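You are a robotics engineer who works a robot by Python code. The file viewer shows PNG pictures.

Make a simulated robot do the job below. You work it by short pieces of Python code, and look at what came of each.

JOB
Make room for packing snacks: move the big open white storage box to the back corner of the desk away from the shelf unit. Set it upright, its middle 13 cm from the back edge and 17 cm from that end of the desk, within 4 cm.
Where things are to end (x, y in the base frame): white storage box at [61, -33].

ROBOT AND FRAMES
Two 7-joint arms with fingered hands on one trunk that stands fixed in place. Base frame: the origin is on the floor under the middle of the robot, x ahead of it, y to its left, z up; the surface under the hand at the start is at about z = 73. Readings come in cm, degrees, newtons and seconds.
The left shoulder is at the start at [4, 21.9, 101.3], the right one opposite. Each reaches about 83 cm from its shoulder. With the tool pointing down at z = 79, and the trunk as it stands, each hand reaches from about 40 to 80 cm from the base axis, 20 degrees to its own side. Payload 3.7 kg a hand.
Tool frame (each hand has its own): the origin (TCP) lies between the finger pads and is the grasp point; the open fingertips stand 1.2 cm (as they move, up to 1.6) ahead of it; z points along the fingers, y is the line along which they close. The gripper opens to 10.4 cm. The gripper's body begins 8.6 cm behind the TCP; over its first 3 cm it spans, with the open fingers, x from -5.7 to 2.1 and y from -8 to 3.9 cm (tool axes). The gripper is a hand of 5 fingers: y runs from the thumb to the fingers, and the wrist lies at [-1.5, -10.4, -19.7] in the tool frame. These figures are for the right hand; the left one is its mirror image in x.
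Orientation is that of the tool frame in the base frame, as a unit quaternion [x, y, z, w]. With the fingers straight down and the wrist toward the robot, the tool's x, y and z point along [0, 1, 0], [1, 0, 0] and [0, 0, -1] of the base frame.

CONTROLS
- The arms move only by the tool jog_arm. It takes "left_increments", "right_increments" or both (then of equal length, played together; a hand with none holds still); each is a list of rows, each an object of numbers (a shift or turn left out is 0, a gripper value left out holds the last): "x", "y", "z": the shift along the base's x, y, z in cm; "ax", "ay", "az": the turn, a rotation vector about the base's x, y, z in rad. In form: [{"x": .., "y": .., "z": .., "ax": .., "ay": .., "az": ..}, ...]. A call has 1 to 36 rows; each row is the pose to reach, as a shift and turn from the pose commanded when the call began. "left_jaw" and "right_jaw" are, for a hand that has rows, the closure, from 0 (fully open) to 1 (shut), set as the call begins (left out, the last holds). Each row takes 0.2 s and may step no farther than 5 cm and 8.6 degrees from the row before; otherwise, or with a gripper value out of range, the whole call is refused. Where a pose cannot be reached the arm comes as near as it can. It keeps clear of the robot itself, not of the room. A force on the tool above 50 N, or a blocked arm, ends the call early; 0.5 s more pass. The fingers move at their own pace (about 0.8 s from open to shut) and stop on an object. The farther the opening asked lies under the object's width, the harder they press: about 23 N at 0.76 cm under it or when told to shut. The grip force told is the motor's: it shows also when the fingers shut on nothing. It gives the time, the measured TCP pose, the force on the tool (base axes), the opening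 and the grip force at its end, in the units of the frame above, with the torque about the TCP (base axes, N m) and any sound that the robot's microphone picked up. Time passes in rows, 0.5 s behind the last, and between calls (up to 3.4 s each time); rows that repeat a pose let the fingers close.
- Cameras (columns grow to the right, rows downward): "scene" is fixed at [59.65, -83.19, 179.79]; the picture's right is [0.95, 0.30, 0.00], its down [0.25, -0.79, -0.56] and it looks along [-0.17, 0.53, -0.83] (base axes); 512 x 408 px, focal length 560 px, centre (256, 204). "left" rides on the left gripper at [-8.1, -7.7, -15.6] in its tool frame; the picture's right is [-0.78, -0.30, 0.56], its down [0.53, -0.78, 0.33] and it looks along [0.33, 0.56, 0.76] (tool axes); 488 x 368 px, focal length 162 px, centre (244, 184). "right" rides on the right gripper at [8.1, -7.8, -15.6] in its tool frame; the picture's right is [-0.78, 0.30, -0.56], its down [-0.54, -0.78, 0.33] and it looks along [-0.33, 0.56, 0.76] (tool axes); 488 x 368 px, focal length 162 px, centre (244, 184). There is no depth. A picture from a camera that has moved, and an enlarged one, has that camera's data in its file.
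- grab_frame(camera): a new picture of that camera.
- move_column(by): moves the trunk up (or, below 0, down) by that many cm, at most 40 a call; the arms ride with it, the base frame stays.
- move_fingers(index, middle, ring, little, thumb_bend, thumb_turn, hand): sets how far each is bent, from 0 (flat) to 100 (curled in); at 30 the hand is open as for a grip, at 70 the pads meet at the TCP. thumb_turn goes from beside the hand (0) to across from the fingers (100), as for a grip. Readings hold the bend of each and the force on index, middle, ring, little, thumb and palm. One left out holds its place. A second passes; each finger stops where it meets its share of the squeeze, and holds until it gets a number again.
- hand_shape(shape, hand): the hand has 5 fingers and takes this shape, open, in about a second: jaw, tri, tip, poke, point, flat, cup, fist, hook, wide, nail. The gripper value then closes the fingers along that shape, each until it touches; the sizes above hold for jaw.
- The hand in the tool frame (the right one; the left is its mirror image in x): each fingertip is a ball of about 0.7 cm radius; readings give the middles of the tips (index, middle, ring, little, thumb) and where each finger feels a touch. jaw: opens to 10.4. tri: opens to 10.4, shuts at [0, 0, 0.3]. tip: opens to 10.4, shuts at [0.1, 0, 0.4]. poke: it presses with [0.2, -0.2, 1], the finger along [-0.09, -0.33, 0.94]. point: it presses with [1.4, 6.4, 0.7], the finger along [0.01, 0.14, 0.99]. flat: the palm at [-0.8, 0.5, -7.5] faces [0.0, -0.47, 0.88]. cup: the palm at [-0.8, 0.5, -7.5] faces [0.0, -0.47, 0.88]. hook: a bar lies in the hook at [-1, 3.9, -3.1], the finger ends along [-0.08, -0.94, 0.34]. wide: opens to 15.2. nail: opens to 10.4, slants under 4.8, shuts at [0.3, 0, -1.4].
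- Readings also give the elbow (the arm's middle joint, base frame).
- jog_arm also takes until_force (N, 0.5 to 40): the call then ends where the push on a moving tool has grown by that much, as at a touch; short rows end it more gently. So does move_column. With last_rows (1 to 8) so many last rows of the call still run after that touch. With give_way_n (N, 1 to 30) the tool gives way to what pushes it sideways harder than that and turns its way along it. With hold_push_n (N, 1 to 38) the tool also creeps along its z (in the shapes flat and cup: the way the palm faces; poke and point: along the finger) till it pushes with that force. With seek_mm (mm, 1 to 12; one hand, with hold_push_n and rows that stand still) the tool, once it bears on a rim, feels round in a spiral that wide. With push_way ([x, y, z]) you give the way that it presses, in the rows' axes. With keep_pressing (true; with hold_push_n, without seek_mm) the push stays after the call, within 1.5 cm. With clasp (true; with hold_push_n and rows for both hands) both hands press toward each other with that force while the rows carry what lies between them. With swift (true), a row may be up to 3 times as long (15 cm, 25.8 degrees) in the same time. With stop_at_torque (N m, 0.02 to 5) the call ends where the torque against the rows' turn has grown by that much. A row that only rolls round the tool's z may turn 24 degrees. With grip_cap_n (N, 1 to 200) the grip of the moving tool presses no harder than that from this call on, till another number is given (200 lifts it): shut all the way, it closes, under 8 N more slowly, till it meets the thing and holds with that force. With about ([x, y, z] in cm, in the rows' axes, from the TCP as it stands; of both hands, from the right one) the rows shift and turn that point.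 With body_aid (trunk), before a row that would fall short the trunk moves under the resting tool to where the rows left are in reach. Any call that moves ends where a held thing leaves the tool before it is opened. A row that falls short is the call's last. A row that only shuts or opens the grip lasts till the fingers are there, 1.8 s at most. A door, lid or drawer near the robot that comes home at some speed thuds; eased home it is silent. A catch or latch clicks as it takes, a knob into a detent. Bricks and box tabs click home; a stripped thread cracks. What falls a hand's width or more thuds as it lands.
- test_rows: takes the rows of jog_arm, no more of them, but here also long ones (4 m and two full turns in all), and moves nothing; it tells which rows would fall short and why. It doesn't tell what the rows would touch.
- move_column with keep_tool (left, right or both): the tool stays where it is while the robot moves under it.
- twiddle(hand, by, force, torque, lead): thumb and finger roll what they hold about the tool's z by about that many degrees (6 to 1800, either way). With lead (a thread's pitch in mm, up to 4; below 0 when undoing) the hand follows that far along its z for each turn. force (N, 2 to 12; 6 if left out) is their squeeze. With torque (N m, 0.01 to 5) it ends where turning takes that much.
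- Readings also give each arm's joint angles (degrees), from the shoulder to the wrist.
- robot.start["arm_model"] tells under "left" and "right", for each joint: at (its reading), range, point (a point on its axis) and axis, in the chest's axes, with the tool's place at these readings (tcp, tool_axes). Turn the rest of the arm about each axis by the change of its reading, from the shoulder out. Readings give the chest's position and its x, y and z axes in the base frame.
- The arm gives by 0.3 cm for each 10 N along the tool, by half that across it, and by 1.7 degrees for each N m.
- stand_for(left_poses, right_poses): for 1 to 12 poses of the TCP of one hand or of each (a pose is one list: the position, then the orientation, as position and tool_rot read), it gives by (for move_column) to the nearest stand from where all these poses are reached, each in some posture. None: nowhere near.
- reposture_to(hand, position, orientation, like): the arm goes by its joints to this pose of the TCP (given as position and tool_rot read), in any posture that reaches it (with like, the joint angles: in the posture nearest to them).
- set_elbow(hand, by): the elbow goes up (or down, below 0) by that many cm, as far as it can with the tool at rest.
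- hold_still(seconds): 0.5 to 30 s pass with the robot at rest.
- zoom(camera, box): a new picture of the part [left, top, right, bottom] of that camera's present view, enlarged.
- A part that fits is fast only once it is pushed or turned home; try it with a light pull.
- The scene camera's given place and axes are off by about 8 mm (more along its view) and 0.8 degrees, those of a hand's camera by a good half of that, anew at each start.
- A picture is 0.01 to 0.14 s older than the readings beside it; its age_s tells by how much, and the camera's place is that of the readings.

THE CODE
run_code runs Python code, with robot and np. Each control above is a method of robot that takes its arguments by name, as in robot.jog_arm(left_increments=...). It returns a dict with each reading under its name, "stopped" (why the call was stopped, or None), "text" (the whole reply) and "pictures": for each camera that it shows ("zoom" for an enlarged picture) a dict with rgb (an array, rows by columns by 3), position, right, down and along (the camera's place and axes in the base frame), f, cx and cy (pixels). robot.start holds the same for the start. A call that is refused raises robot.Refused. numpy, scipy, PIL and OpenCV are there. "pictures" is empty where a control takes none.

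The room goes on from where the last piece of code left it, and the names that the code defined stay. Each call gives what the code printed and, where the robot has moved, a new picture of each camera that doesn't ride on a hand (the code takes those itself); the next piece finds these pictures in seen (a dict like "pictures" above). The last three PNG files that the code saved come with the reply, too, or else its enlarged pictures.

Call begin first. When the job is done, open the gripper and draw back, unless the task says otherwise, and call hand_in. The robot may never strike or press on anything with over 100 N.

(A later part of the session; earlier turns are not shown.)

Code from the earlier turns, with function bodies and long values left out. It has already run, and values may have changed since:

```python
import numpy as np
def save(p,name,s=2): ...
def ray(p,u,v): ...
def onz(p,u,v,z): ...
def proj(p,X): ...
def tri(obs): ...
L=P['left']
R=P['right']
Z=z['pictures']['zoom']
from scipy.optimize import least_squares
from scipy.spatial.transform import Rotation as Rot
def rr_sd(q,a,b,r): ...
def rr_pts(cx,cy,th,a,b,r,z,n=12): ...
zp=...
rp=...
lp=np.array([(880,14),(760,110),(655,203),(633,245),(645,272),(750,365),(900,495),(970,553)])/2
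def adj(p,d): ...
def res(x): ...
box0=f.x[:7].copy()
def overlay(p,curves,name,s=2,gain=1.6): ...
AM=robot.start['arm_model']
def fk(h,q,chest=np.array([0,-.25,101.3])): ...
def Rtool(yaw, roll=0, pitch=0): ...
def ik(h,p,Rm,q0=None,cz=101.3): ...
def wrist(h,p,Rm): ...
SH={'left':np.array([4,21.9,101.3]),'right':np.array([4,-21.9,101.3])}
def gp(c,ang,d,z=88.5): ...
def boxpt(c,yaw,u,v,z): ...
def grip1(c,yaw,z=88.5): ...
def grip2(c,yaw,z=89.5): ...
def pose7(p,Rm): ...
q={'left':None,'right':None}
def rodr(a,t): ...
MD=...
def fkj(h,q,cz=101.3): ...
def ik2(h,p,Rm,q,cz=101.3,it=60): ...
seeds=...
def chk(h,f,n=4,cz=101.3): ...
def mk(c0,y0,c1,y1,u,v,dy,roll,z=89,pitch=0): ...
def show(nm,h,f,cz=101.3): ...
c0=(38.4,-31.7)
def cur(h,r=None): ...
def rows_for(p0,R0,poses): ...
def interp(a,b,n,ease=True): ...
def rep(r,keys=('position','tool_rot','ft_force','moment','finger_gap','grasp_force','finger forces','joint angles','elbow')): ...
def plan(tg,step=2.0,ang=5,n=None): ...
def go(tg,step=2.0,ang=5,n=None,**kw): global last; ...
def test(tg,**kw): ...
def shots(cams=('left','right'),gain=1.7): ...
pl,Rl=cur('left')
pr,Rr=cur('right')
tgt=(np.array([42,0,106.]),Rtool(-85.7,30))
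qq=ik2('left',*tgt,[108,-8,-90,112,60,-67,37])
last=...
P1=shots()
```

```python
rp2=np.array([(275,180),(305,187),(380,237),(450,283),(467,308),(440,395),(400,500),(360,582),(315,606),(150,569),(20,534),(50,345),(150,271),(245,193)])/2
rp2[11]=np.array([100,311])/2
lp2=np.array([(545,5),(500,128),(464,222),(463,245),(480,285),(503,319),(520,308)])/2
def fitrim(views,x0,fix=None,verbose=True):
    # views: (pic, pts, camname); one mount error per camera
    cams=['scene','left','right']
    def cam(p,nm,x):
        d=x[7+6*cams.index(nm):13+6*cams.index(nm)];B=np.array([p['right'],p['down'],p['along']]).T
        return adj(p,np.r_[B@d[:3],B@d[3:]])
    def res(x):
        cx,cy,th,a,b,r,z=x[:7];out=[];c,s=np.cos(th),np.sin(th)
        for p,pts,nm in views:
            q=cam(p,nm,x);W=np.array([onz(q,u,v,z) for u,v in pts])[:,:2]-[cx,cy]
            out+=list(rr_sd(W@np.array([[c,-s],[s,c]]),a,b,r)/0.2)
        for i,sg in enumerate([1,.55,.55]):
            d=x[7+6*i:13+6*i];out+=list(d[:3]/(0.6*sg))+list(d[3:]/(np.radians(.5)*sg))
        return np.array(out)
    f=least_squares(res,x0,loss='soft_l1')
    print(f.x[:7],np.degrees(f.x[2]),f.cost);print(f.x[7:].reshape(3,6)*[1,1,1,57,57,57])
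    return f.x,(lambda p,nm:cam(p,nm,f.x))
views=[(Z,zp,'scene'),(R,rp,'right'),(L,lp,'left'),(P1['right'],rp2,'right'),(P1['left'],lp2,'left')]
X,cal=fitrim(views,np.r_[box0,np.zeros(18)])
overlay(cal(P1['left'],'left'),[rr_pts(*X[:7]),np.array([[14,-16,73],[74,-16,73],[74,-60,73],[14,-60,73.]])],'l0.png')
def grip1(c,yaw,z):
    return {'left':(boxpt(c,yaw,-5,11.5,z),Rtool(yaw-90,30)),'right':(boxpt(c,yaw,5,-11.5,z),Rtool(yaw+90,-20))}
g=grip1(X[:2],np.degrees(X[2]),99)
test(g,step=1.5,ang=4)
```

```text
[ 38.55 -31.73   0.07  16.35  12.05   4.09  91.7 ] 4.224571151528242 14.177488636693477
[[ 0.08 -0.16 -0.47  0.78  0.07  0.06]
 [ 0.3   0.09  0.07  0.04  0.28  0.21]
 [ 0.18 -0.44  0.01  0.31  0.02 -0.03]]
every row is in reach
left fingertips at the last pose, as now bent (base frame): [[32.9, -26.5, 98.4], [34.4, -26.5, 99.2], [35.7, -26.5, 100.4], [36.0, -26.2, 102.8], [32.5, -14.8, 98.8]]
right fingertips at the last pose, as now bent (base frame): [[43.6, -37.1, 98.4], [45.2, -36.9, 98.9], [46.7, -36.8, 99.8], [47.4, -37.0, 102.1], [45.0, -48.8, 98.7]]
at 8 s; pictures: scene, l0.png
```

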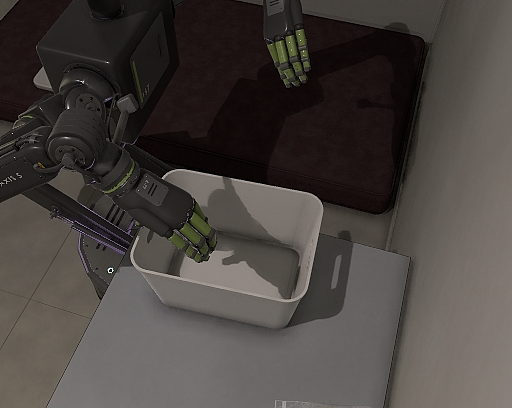

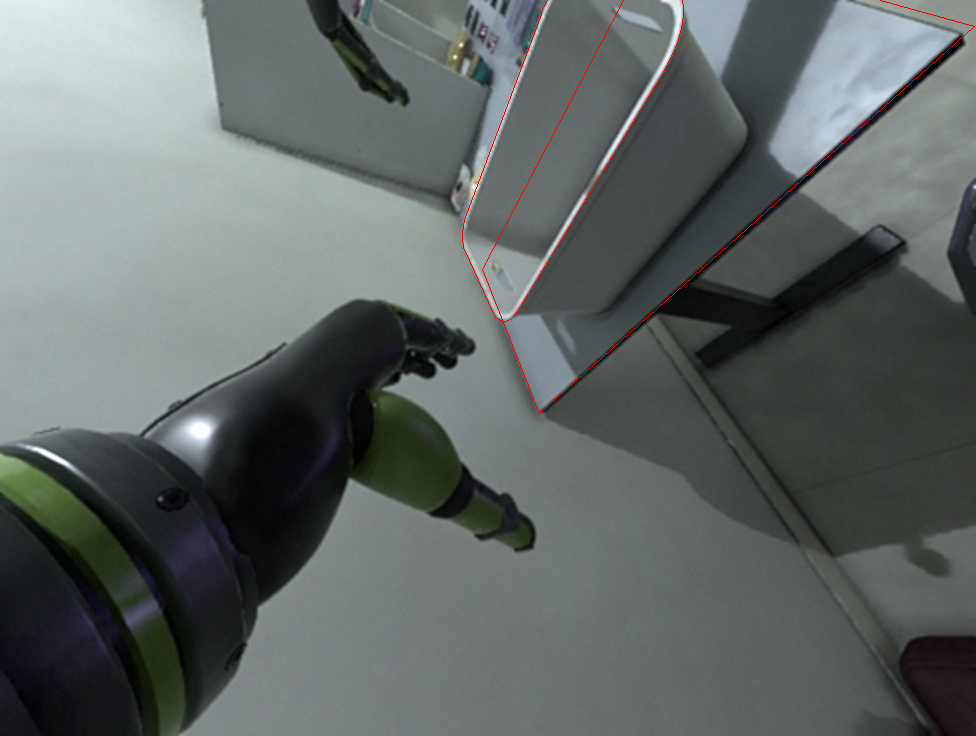

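```python
go(g,step=1.5,ang=4)
c0=X[:2].copy();y0=np.degrees(X[2])
def carry_poses(gf,c0,y0,c1,y1,z0,z1,n,ease=True):
    ts=np.arange(1,n+1)/n
    if ease: ts=0.3*ts+0.7*(0.5-0.5*np.cos(np.pi*ts))
    return [gf(np.array(c0)*(1-t)+np.array(c1)*t,y0*(1-t)+y1*t,z0*(1-t)+z1*t) for t in ts]
def rows2(gs,g0=None):
    return {h+'_increments':rows_for(*(g0[h] if g0 else cur(h)),[g[h] for g in gs]) for h in gs[0]}
gs=carry_poses(grip1,c0,y0,c0,y0,99,88,4)+carry_poses(grip1,c0,y0,c0,y0,88,91,2)+carry_poses(grip1,c0,y0,(47,-32),-52,91,91,16)+carry_poses(grip1,(47,-32),-52,(47,-32),-52,91,88,2)+carry_poses(grip1,(47,-32),-52,(47,-32),-52,88,98,4)
print(robot.test_rows(**rows2(gs))['text'])
P2=shots()
```

```text
t 13.8 stopped None chest [0.13, -0.29, 101.3]
  left position=[32.8, -20.94, 99.05] tool_rot=[0.966, 0.036, 0.257, -0.01] ft_force=[-0.6, -0.6, -0.1] moment=[-0.03, -0.01, 0.0] finger_gap=10.37 grasp_force=0.1 finger forces=[0.0, 0.0, 0.0, 0.1, 0.1, 0.0] joint angles=[122.6, -4.0, -84.7, 102.9, 80.3, -61.9, 23.8] elbow=[30.29, 17.42, 118.31]
  right position=[44.46, -42.74, 98.9] tool_rot=[-0.035, 0.984, 0.008, 0.173] ft_force=[0.0, -0.5, -1.3] moment=[-0.01, -0.02, 0.0] finger_gap=10.35 grasp_force=0.1 finger forces=[0.0, 0.0, 0.0, 0.0, 0.0, 0.0] joint angles=[-23.4, 113.7, 29.2, 76.0, 149.4, -84.6, -101.6] elbow=[10.86, -50.48, 113.2]
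  > left joints allow a turn about the tool's z of: [70.0, -50.0]
  > right joints allow a turn about the tool's z of: [260.0, -90.0]
every row is in reach
left fingertips at the last pose, as now bent (base frame): [[48.2, -24.0, 97.4], [49.1, -25.3, 98.1], [49.8, -26.3, 99.3], [50.2, -26.4, 101.7], [57.7, -17.2, 97.7]]
right fingertips at the last pose, as now bent (base frame): [[45.3, -39.2, 97.5], [46.4, -40.5, 98.0], [47.3, -41.6, 98.9], [47.6, -42.3, 101.2], [36.4, -46.9, 97.8]]
at 14 s; pictures: scene, left.png, right.png
```

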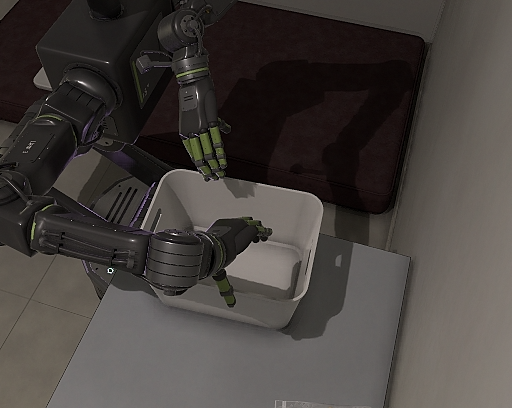

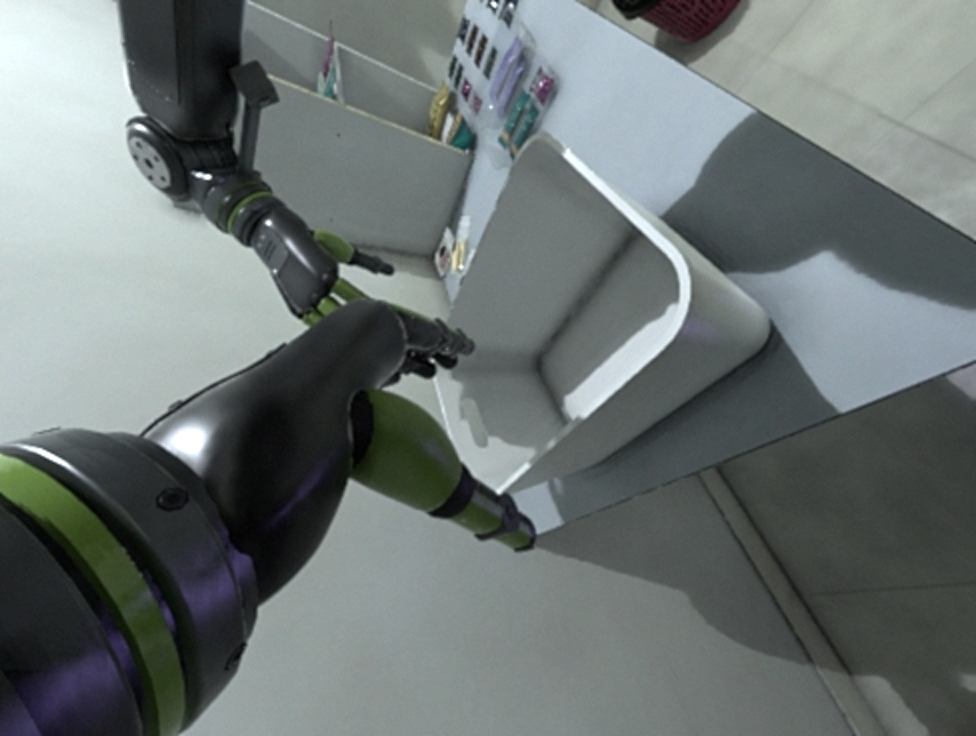

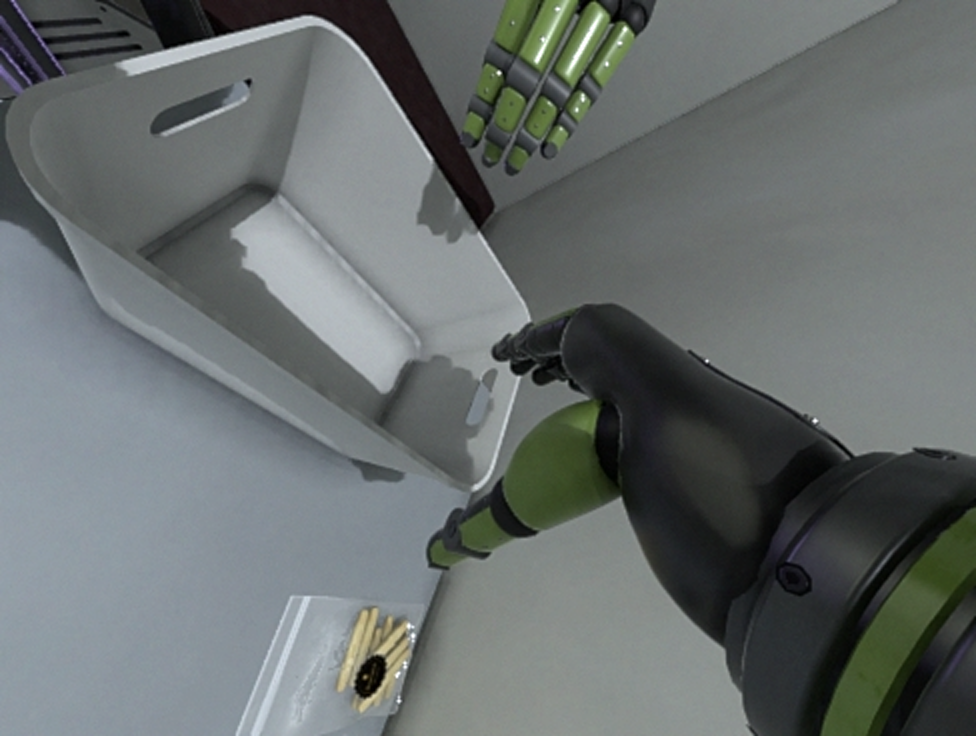

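```python
def grip1(c,yaw,z):
    return {'left':(boxpt(c,yaw,-5,11.35,z),Rtool(yaw-90,30)),'right':(boxpt(c,yaw,5,-11.35,z),Rtool(yaw+90,-20))}
g=grip1(c0,y0,87.7)
go(g,step=1.0,until_force=6)
P3=shots()
for c in ('left','right'): overlay(cal(P3[c],c),[rr_pts(*X[:7],n=20)],c+'.png',gain=1.4)
```

```text
t 18.8 stopped None chest [0.12, -0.31, 101.24]
  left position=[32.75, -20.63, 87.61] tool_rot=[0.965, 0.036, 0.26, -0.009] ft_force=[0.0, -0.2, 0.5] moment=[0.02, 0.0, -0.03] finger_gap=10.37 grasp_force=0.1 finger forces=[0.0, 0.0, 0.0, 0.0, 0.1, 0.0] joint angles=[106.3, -6.3, -92.7, 111.0, 57.4, -64.2, 34.8] elbow=[33.92, 16.4, 110.14]
  right position=[44.39, -42.89, 87.7] tool_rot=[-0.036, 0.984, 0.004, 0.173] ft_force=[0.1, 0.1, 0.4] moment=[-0.02, -0.02, -0.02] finger_gap=10.35 grasp_force=0.0 finger forces=[0.0, 0.1, 0.0, 0.1, 0.0, 0.0] joint angles=[-30.7, 106.0, 26.0, 84.6, 143.9, -72.4, -107.2] elbow=[10.18, -52.53, 108.74]
  > left joints allow a turn about the tool's z of: [80.0, -60.0]
  > right joints allow a turn about the tool's z of: [260.0, -100.0]
at 19 s; pictures: scene, left.png, right.png
```

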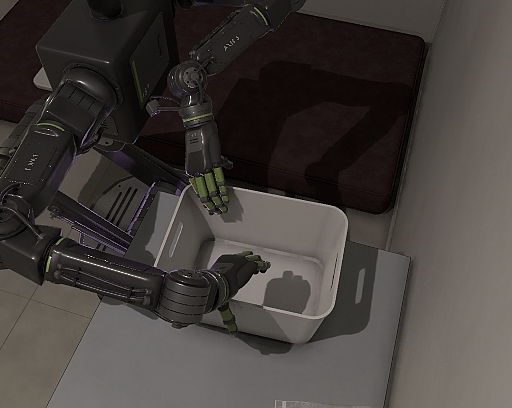

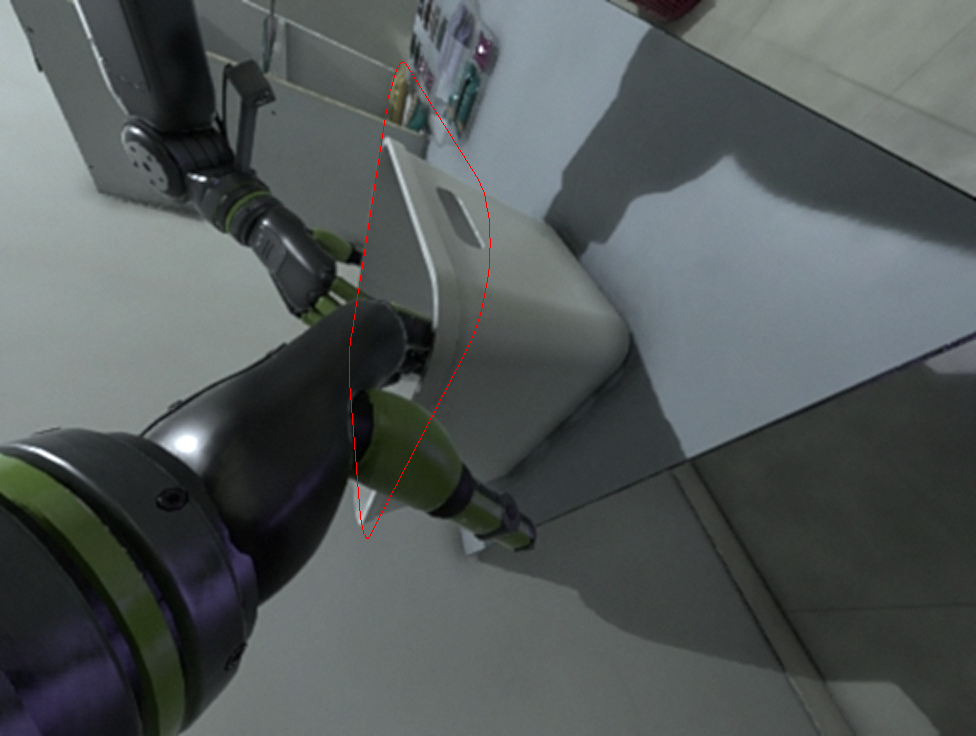

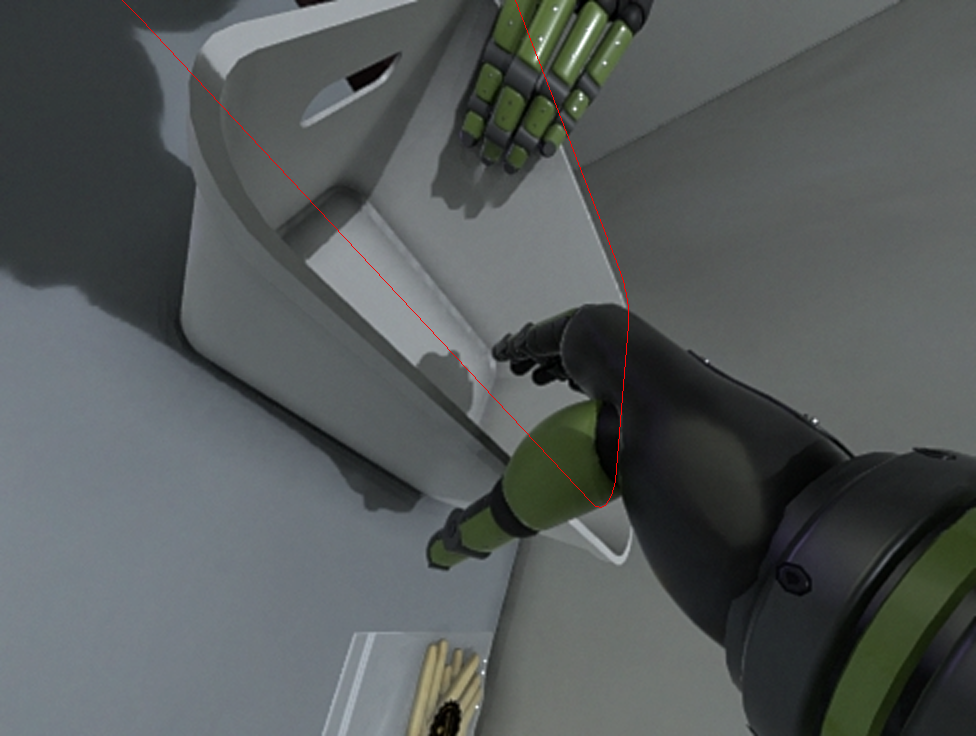

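```python
print(last['text'])
z=robot.zoom(camera='scene',box=[130,150,370,350]); Z2=z['pictures']['zoom']; overlay(Z2,[],'z.png',gain=1.5)
r=robot.hold_still(seconds=1.0); rep(r)
z=robot.zoom(camera='left',box=[130,90,290,290]); overlay(z['pictures']['zoom'],[],'zl.png',gain=2.0)
```

```text
time_s: 18.8
left_position: [32.75, -20.63, 87.61]
left_tool_rot: [0.965, 0.036, 0.26, -0.009]
left_ft_force: [0.0, -0.2, 0.5]
left_moment: [0.02, 0.0, -0.03]
left_finger_gap: 10.37
left_grasp_force: 0.1
left_shape: jaw
left_bend: [30.0, 30.0, 30.0, 30.0, 30.0, 97.0]
left_finger forces: [0.0, 0.0, 0.0, 0.0, 0.1, 0.0]
left_fingertips: [[-0.66, 5.82, 0.22], [1.02, 5.9, 0.4], [2.77, 6.01, 0.1], [4.32, 5.73, -1.92], [-0.01, -5.92, 0.21]]
left_joint angles: [106.3, -6.3, -92.7, 111.0, 57.4, -64.2, 34.8]
left_elbow: [33.92, 16.4, 110.14]
right_position: [44.39, -42.89, 87.7]
right_tool_rot: [-0.036, 0.984, 0.004, 0.173]
right_ft_force: [0.1, 0.1, 0.4]
right_moment: [-0.02, -0.02, -0.02]
right_finger_gap: 10.35
right_grasp_force: 0.0
right_shape: jaw
right_bend: [30.0, 30.0, 30.0, 30.0, 30.0, 97.0]
right_finger forces: [0.0, 0.1, 0.0, 0.1, 0.0, 0.0]
right_fingertips: [[0.63, 5.76, 0.32], [-1.06, 5.84, 0.36], [-2.78, 5.87, -0.01], [-4.33, 5.66, -1.9], [0.0, -5.9, 0.26]]
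right_joint angles: [-30.7, 106.0, 26.0, 84.6, 143.9, -72.4, -107.2]
right_elbow: [10.18, -52.53, 108.74]
left joints allow a turn about the tool's z of: [80.0, -60.0]
right joints allow a turn about the tool's z of: [260.0, -100.0]
trunk travel left (down, up): [-25.0, 22.1]
chest position: [0.12, -0.31, 101.24]
chest axes: [[1.0, 0.0, -0.0009], [0.0, 1.0, 0.0028], [0.0009, -0.0028, 1.0]]
t 19.8 stopped None chest [0.11, -0.31, 101.24]
  left position=[32.74, -20.64, 87.6] tool_rot=[0.965, 0.036, 0.26, -0.009] ft_force=[-0.6, -0.3, -0.6] moment=[0.0, 0.01, 0.02] finger_gap=10.37 grasp_force=0.0 finger forces=[0.0, 0.1, 0.1, 0.0, 0.0, 0.0] joint angles=[106.3, -6.4, -92.7, 111.0, 57.4, -64.2, 34.8] elbow=[33.92, 16.4, 110.14]
  right position=[44.4, -42.89, 87.73] tool_rot=[-0.036, 0.984, 0.004, 0.175] ft_force=[0.3, 0.1, -0.5] moment=[-0.02, 0.0, 0.03] finger_gap=10.35 grasp_force=0.1 finger forces=[0.0, 0.0, 0.1, 0.0, 0.0, 0.0] joint angles=[-30.6, 106.0, 26.0, 84.6, 143.9, -72.4, -107.2] elbow=[10.18, -52.53, 108.74]
at 20 s; pictures: scene, z.png, zl.png
```

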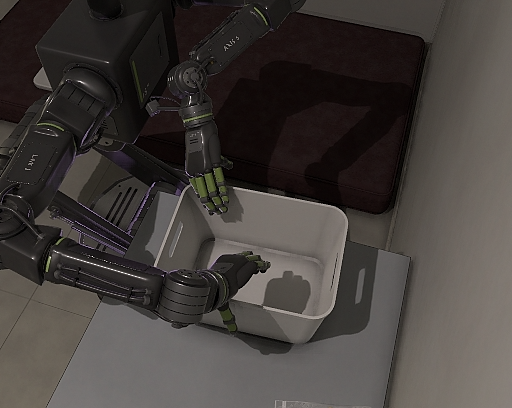

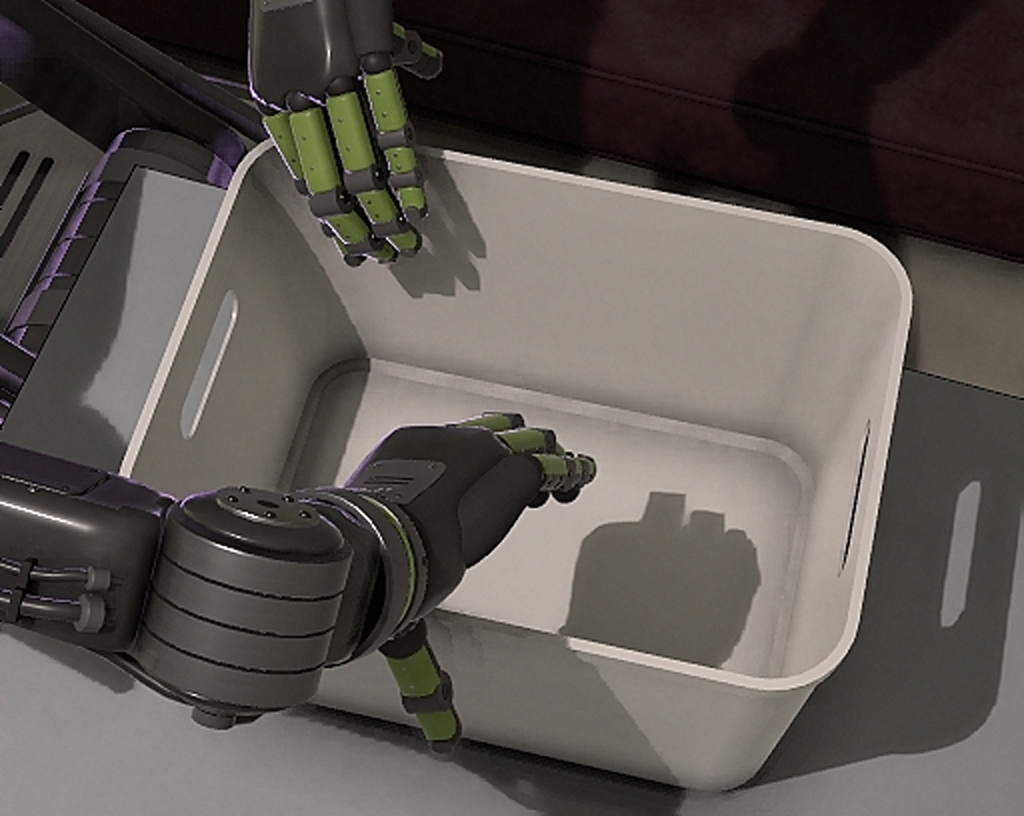

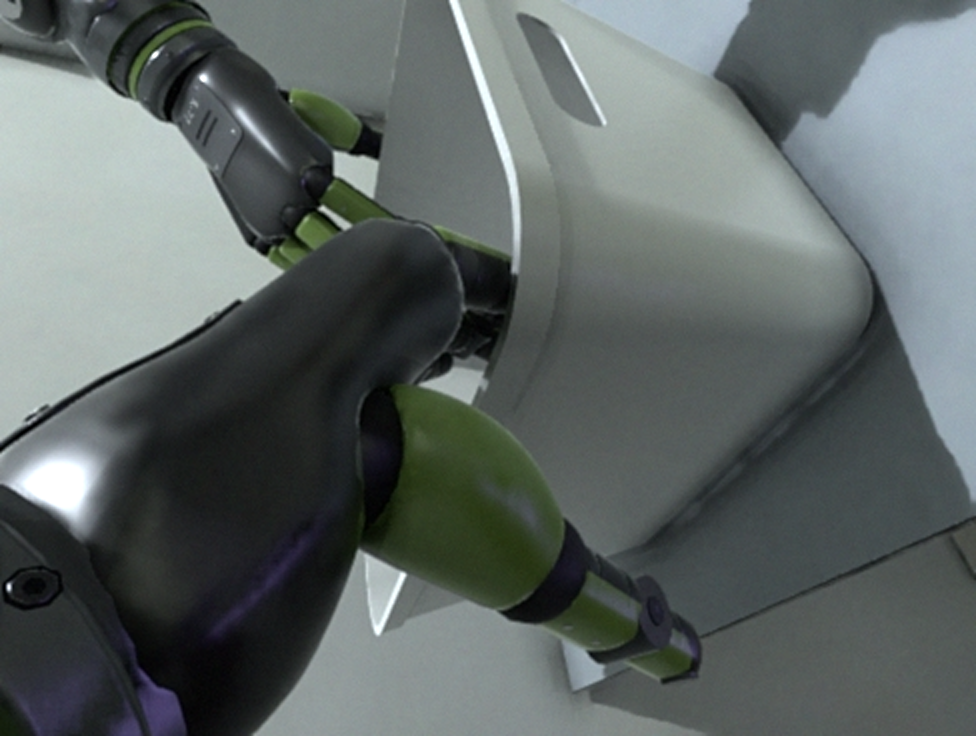

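```python
def fitpose(views,x0,freez=False):
    def res(x):
        cx,cy,th=x[:3];z=x[3] if freez else X[6];out=[];c,s=np.cos(th),np.sin(th)
        for p,pts,nm in views:
            q=cal(p,nm);W=np.array([onz(q,u,v,z) for u,v in pts])[:,:2]-[cx,cy]
            out+=list(rr_sd(W@np.array([[c,-s],[s,c]]),*X[3:6]))
        return np.array(out)
    f=least_squares(res,list(x0)+([X[6]] if freez else []),loss='soft_l1',f_scale=0.3)
    print('pose',f.x[:2],np.degrees(f.x[2]),f.x[3:],'res',np.round(f.fun,1));return f.x
zp2=np.array([(450,151),(650,190),(850,228),(895,255),(912,295),(895,410),(858,630),(830,675),(780,691),(600,655),(125,462),(180,315),(240,165),(262,143)])/2
rp3=np.array([(620,564),(590,545),(575,170),(610,260),(190,130),(205,45),(230,28),(400,380)])/2
b1=fitpose([(Z2,zp2,'scene')],[43,-34,0.07])
b1z=fitpose([(Z2,zp2,'scene')],[43,-34,0.07],True)
for c in ('left','right'): overlay(cal(P3[c],c),[rr_pts(*b1[:3],*X[3:7],n=20)],c+'.png',gain=1.4)
```

```text
pose [ 43.71 -33.43] 4.402763792179502 [] res [-0.  -0.1 -0.1  0.  -0.  -0.  -0.1  0.  -0.1 -0.2 -0.1 -0.  -0.1  0. ]
pose [ 43.67 -33.25] 4.268591176162059 [91.42] res [-0.  -0.1 -0.1  0.   0.  -0.  -0.   0.1 -0.  -0.1 -0.   0.   0.   0.1]
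at 20 s; pictures: left.png, right.png
```

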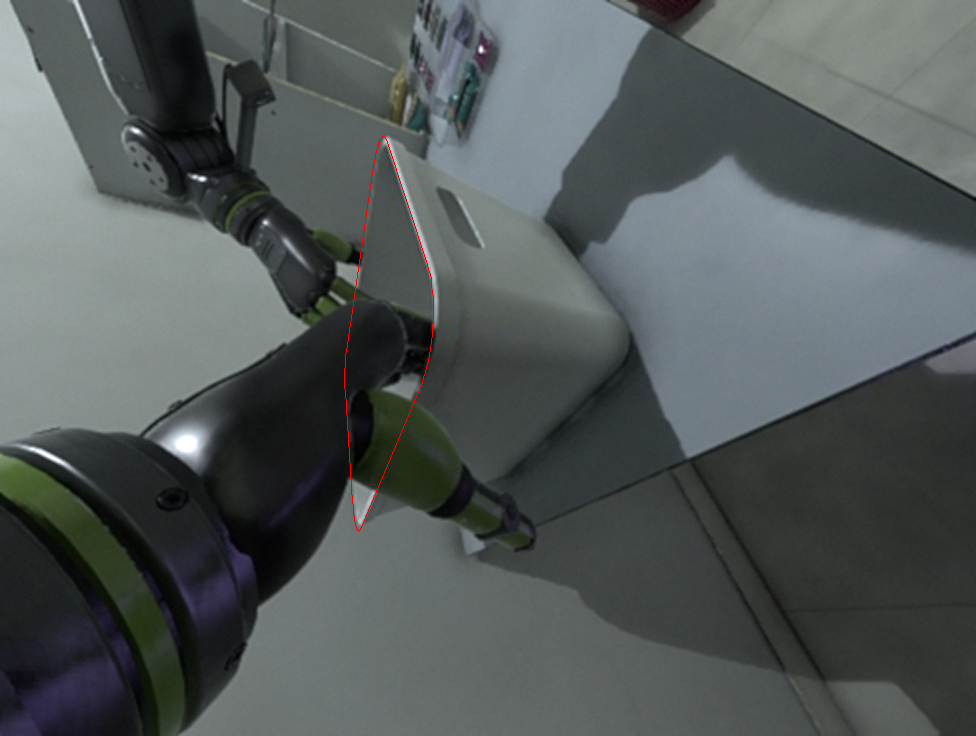

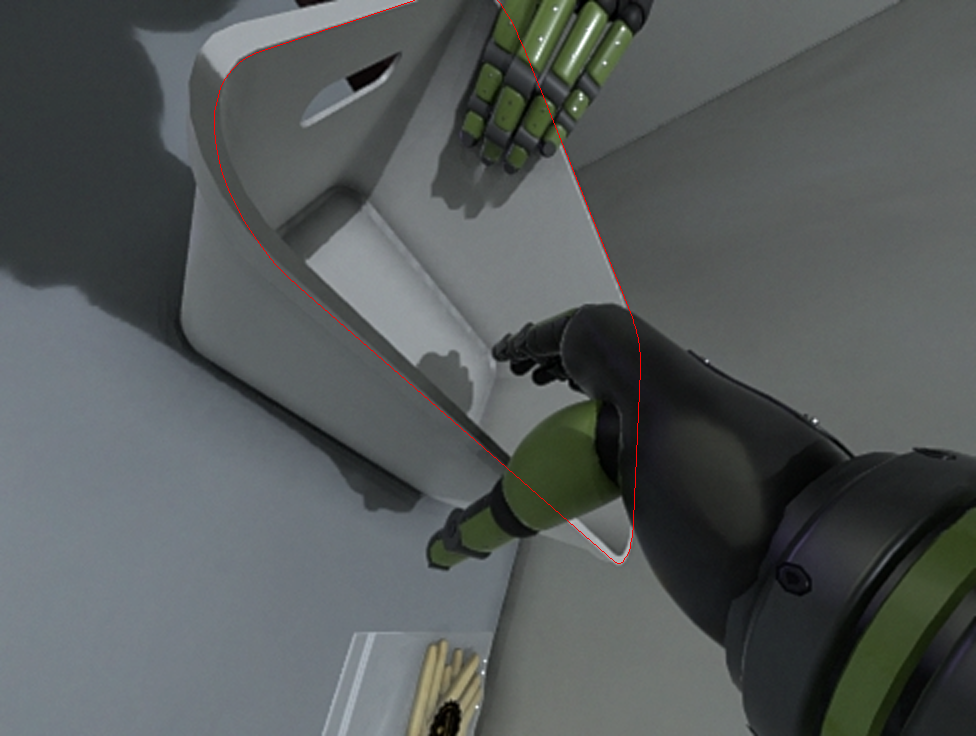

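```python
c1=np.array([43.7,-33.5]);y1=4.3
g=grip1(c1,y1,87.7)
go(g,step=0.7,until_force=4)
P4=shots()
for c in ('left','right'): overlay(cal(P4[c],c),[rr_pts(*b1[:3],*X[3:7],n=20)],c+'.png',gain=1.4)
z=robot.zoom(camera='scene',box=[130,150,370,350]); overlay(cal(z['pictures']['zoom'],'scene'),[rr_pts(*b1[:3],*X[3:7],n=20)],'z.png',gain=1.5)
```

```text
t 22.6 stopped None chest [0.16, -0.32, 101.24]
  left position=[37.79, -22.63, 87.66] tool_rot=[0.965, 0.036, 0.259, -0.009] ft_force=[0.0, 0.1, 0.1] moment=[0.0, 0.0, 0.04] finger_gap=10.37 grasp_force=0.1 finger forces=[0.0, 0.0, 0.1, 0.0, 0.0, 0.1] joint angles=[104.5, -7.0, -93.5, 100.1, 60.3, -58.8, 25.0] elbow=[34.26, 16.31, 108.76]
  right position=[49.7, -44.28, 87.64] tool_rot=[-0.037, 0.983, 0.006, 0.178] ft_force=[0.3, 0.2, 0.1] moment=[-0.02, -0.02, 0.03] finger_gap=10.35 grasp_force=0.0 finger forces=[0.0, 0.1, 0.0, 0.1, 0.0, 0.0] joint angles=[-47.5, 115.5, 34.9, 68.5, 153.2, -74.5, -115.8] elbow=[15.93, -50.05, 110.23]
  > left joints allow a turn about the tool's z of: [70.0, -70.0]
  > right joints allow a turn about the tool's z of: [270.0, -80.0]
at 23 s; pictures: scene, left.png, right.png, z.png
```

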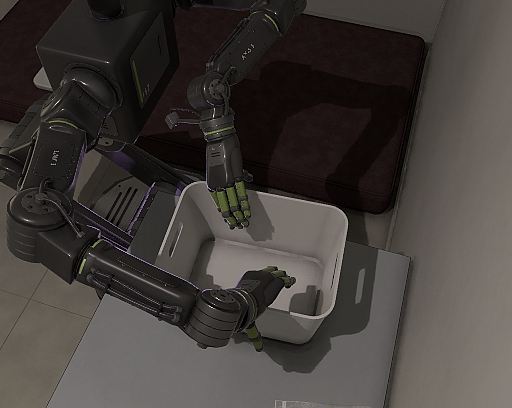

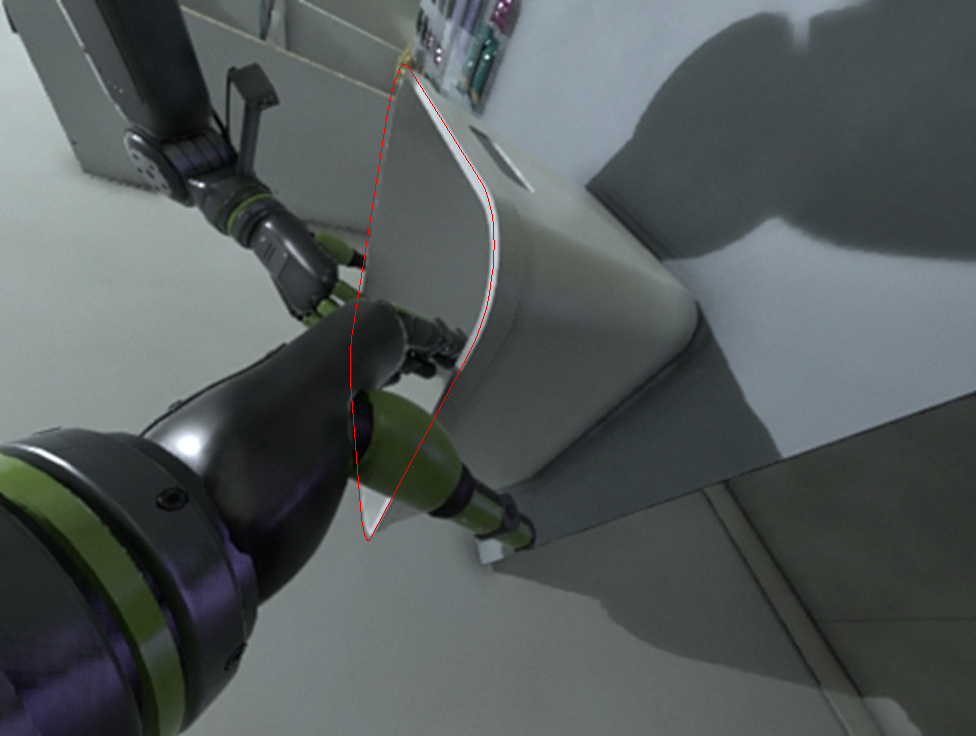

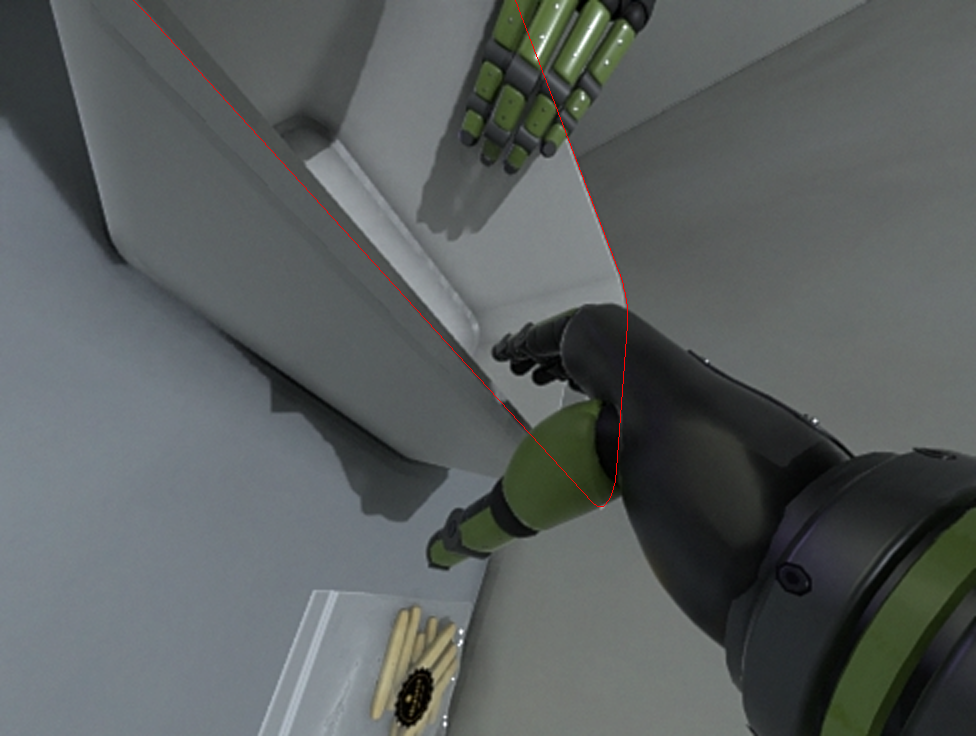

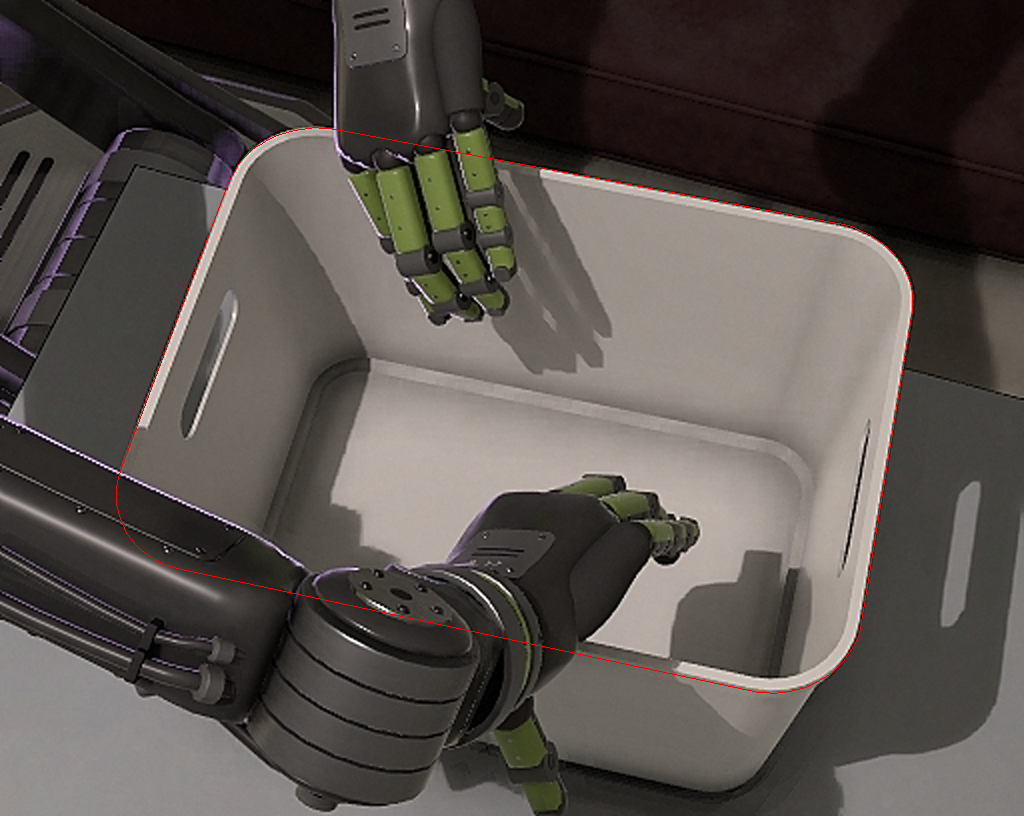

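```python
hold=lambda n:[{'x':0.0}]*n
last=robot.jog_arm(left_increments=hold(3),right_increments=hold(3),left_jaw=0.7,right_jaw=0.7,grip_cap_n=16);rep(last)
last=robot.jog_arm(left_increments=hold(5),right_increments=hold(5),left_jaw=1.0,right_jaw=1.0,grip_cap_n=16);rep(last)
print([l for l in last['text'].split('\n') if 'tips' in l or 'touch' in l or 'bend' in l])
P5=shots(gain=1.4)
```

```text
t 24.6 stopped None chest [0.16, -0.31, 101.24]
  left position=[37.81, -22.62, 87.67] tool_rot=[0.965, 0.036, 0.26, -0.009] ft_force=[-0.3, -0.2, 0.4] moment=[0.01, -0.02, -0.01] finger_gap=3.04 grasp_force=0.0 finger forces=[0.1, 0.1, 0.1, 0.1, 0.1, 0.0] joint angles=[104.5, -7.0, -93.5, 100.1, 60.3, -58.8, 25.0] elbow=[34.26, 16.31, 108.76]
  right position=[49.7, -44.28, 87.63] tool_rot=[-0.036, 0.983, 0.006, 0.178] ft_force=[0.3, 0.1, 0.3] moment=[-0.04, 0.02, -0.02] finger_gap=3.03 grasp_force=0.1 finger forces=[0.0, 0.0, 0.1, 0.0, 0.1, 0.1] joint angles=[-47.5, 115.5, 34.9, 68.5, 153.1, -74.5, -115.8] elbow=[15.93, -50.05, 110.23]
  > left joints allow a turn about the tool's z of: [70.0, -70.0]
  > right joints allow a turn about the tool's z of: [270.0, -80.0]
t 27.4 stopped None chest [0.17, -0.32, 101.23]
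  left position=[37.9, -22.51, 87.7] tool_rot=[0.965, 0.035, 0.26, -0.008] ft_force=[1.5, -2.0, 1.0] moment=[-0.01, 0.03, -0.15] finger_gap=0.0 grasp_force=16.0 finger forces=[8.7, 4.9, 2.7, 0.6, 13.5, 0.1] joint angles=[104.5, -7.0, -93.5, 99.9, 60.4, -58.7, 24.7] elbow=[34.26, 16.31, 108.76]
  right position=[49.56, -44.25, 87.55] tool_rot=[-0.041, 0.983, 0.008, 0.177] ft_force=[-1.3, 3.3, -0.7] moment=[-0.02, -0.04, 0.13] finger_gap=0.01 grasp_force=15.7 finger forces=[7.0, 5.0, 3.3, 0.5, 13.0, 0.1] joint angles=[-47.8, 115.7, 35.0, 68.2, 153.5, -74.9, -116.2] elbow=[16.1, -50.05, 109.89]
  > left joints allow a turn about the tool's z of: [70.0, -70.0]
  > right joints allow a turn about the tool's z of: [270.0, -80.0]
['left_bend: [70.0, 70.0, 70.0, 71.0, 71.0, 100.0]', 'left_fingertips: [[-0.47, 0.63, 0.4], [1.12, 0.65, 0.41], [2.83, 0.6, 0.12], [4.24, 0.49, -1.1], [-0.03, -0.6, 0.23]]', 'left_touch: [[-0.58, 0.33, 0.4], [1.08, 0.18, 0.47], [2.65, 0.14, 0.06], [4.3, -0.04, -1.23], [0.01, -0.13, 0.19]]', 'right_bend: [70.0, 70.0, 70.0, 71.0, 71.0, 100.0]', 'right_fingertips: [[0.61, 0.64, 0.45], [-1.05, 0.63, 0.33], [-2.73, 0.63, 0.14], [-4.26, 0.46, -1.26], [0.1, -0.62, 0.19]]', 'right_touch: [[0.56, 0.27, 0.36], [-0.98, 0.24, 0.37], [-2.69, 0.06, 0.1], [-4.13, -0.11, -1.18], [0.16, -0.08, 0.19]]']
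at 27 s; pictures: scene, left.png, right.png
```

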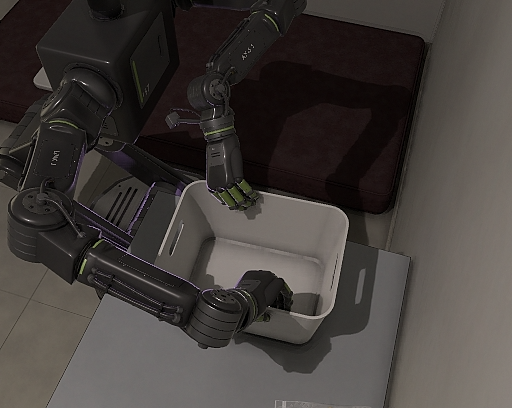

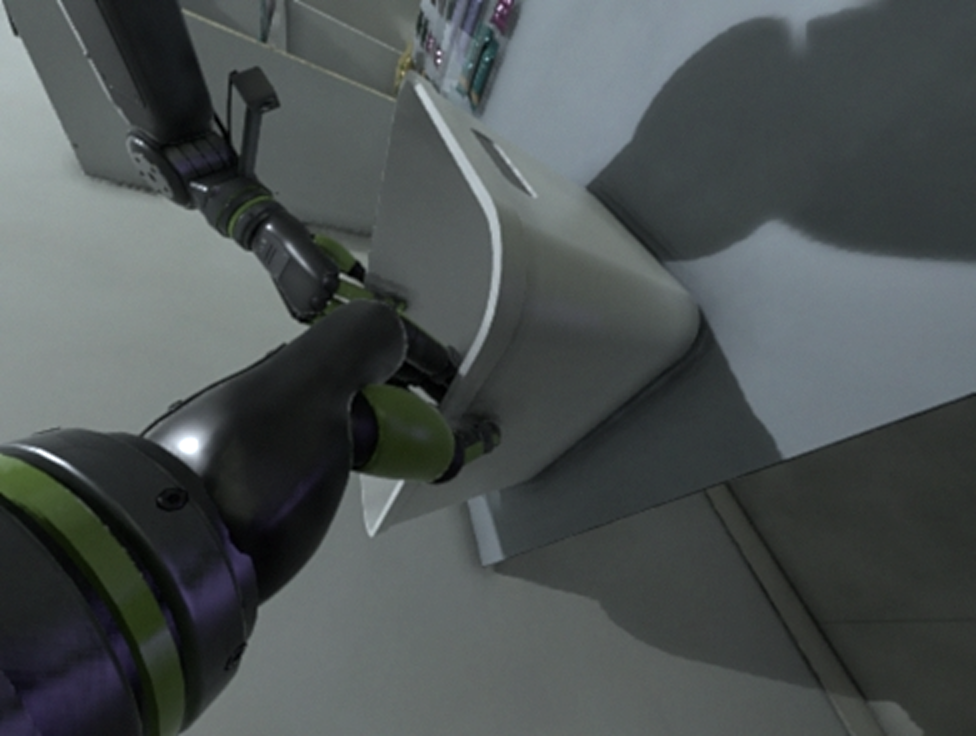

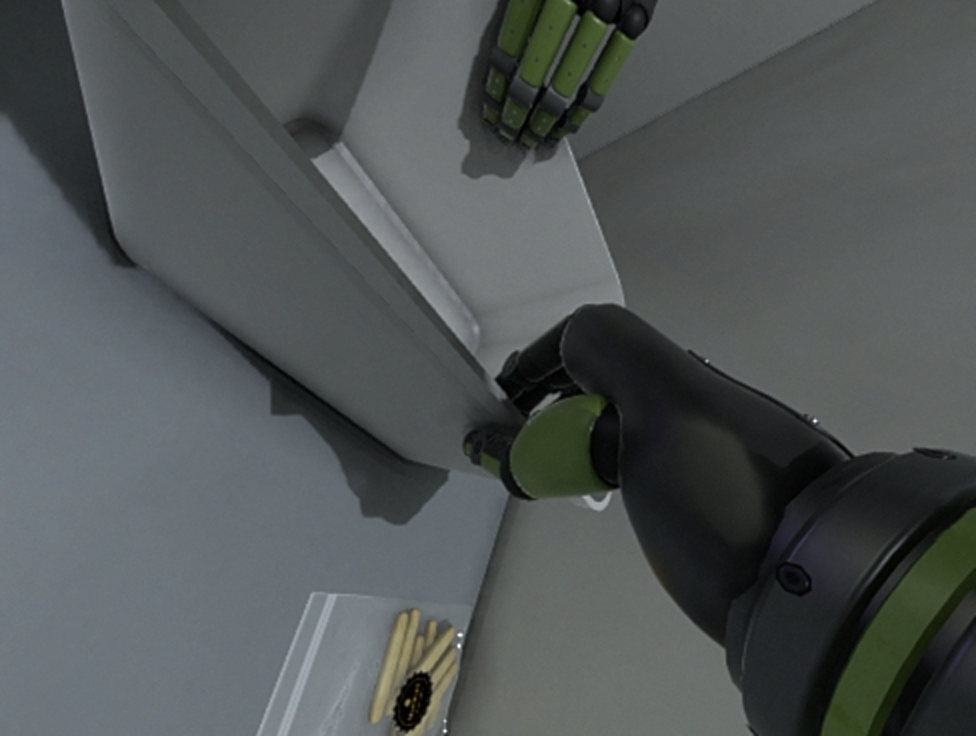

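```python
up=[{'z':z} for z in (0.3,0.7,1.2,1.8,2.4,2.8,3,3,3,3)]
last=robot.jog_arm(left_increments=up,right_increments=up);rep(last)
gs=carry_poses(grip1,c1,y1,(47,-32),-52,90.7,90.7,24)
print(robot.test_rows(**rows2(gs,grip1(c1,y1,90.7)))['text'])
P6=shots(gain=1.4)
```

```text
t 29.5 stopped None chest [0.1, -0.27, 101.28]
  left position=[37.88, -22.58, 90.6] tool_rot=[0.965, 0.034, 0.26, -0.009] ft_force=[2.5, -3.9, -1.6] moment=[0.04, -0.02, -0.15] finger_gap=0.0 grasp_force=15.3 finger forces=[8.8, 5.6, 2.8, 0.8, 13.0, 0.1] joint angles=[106.8, -6.4, -90.4, 98.9, 64.7, -60.0, 21.6] elbow=[33.95, 16.31, 110.4]
  right position=[49.6, -44.35, 90.5] tool_rot=[-0.042, 0.983, 0.008, 0.177] ft_force=[-2.0, 4.7, -1.7] moment=[-0.08, -0.01, 0.19] finger_gap=0.0 grasp_force=16.0 finger forces=[7.5, 4.9, 3.0, 1.9, 12.4, 0.1] joint angles=[-45.0, 116.6, 35.7, 66.7, 153.0, -78.3, -114.0] elbow=[16.0, -49.6, 110.87]
  > left joints allow a turn about the tool's z of: [70.0, -70.0]
  > right joints allow a turn about the tool's z of: [270.0, -80.0]
every row is in reach
left fingertips at the last pose, as now bent (base frame): [[52.2, -21.2, 90.1], [53.1, -22.4, 91.0], [53.9, -23.3, 92.0], [54.4, -23.7, 93.9], [53.4, -20.7, 90.5]]
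right fingertips at the last pose, as now bent (base frame): [[41.4, -42.1, 90.1], [42.4, -43.4, 90.7], [43.3, -44.6, 91.6], [43.6, -45.5, 93.3], [40.7, -43.2, 90.5]]
at 30 s; pictures: scene, left.png, right.png
```

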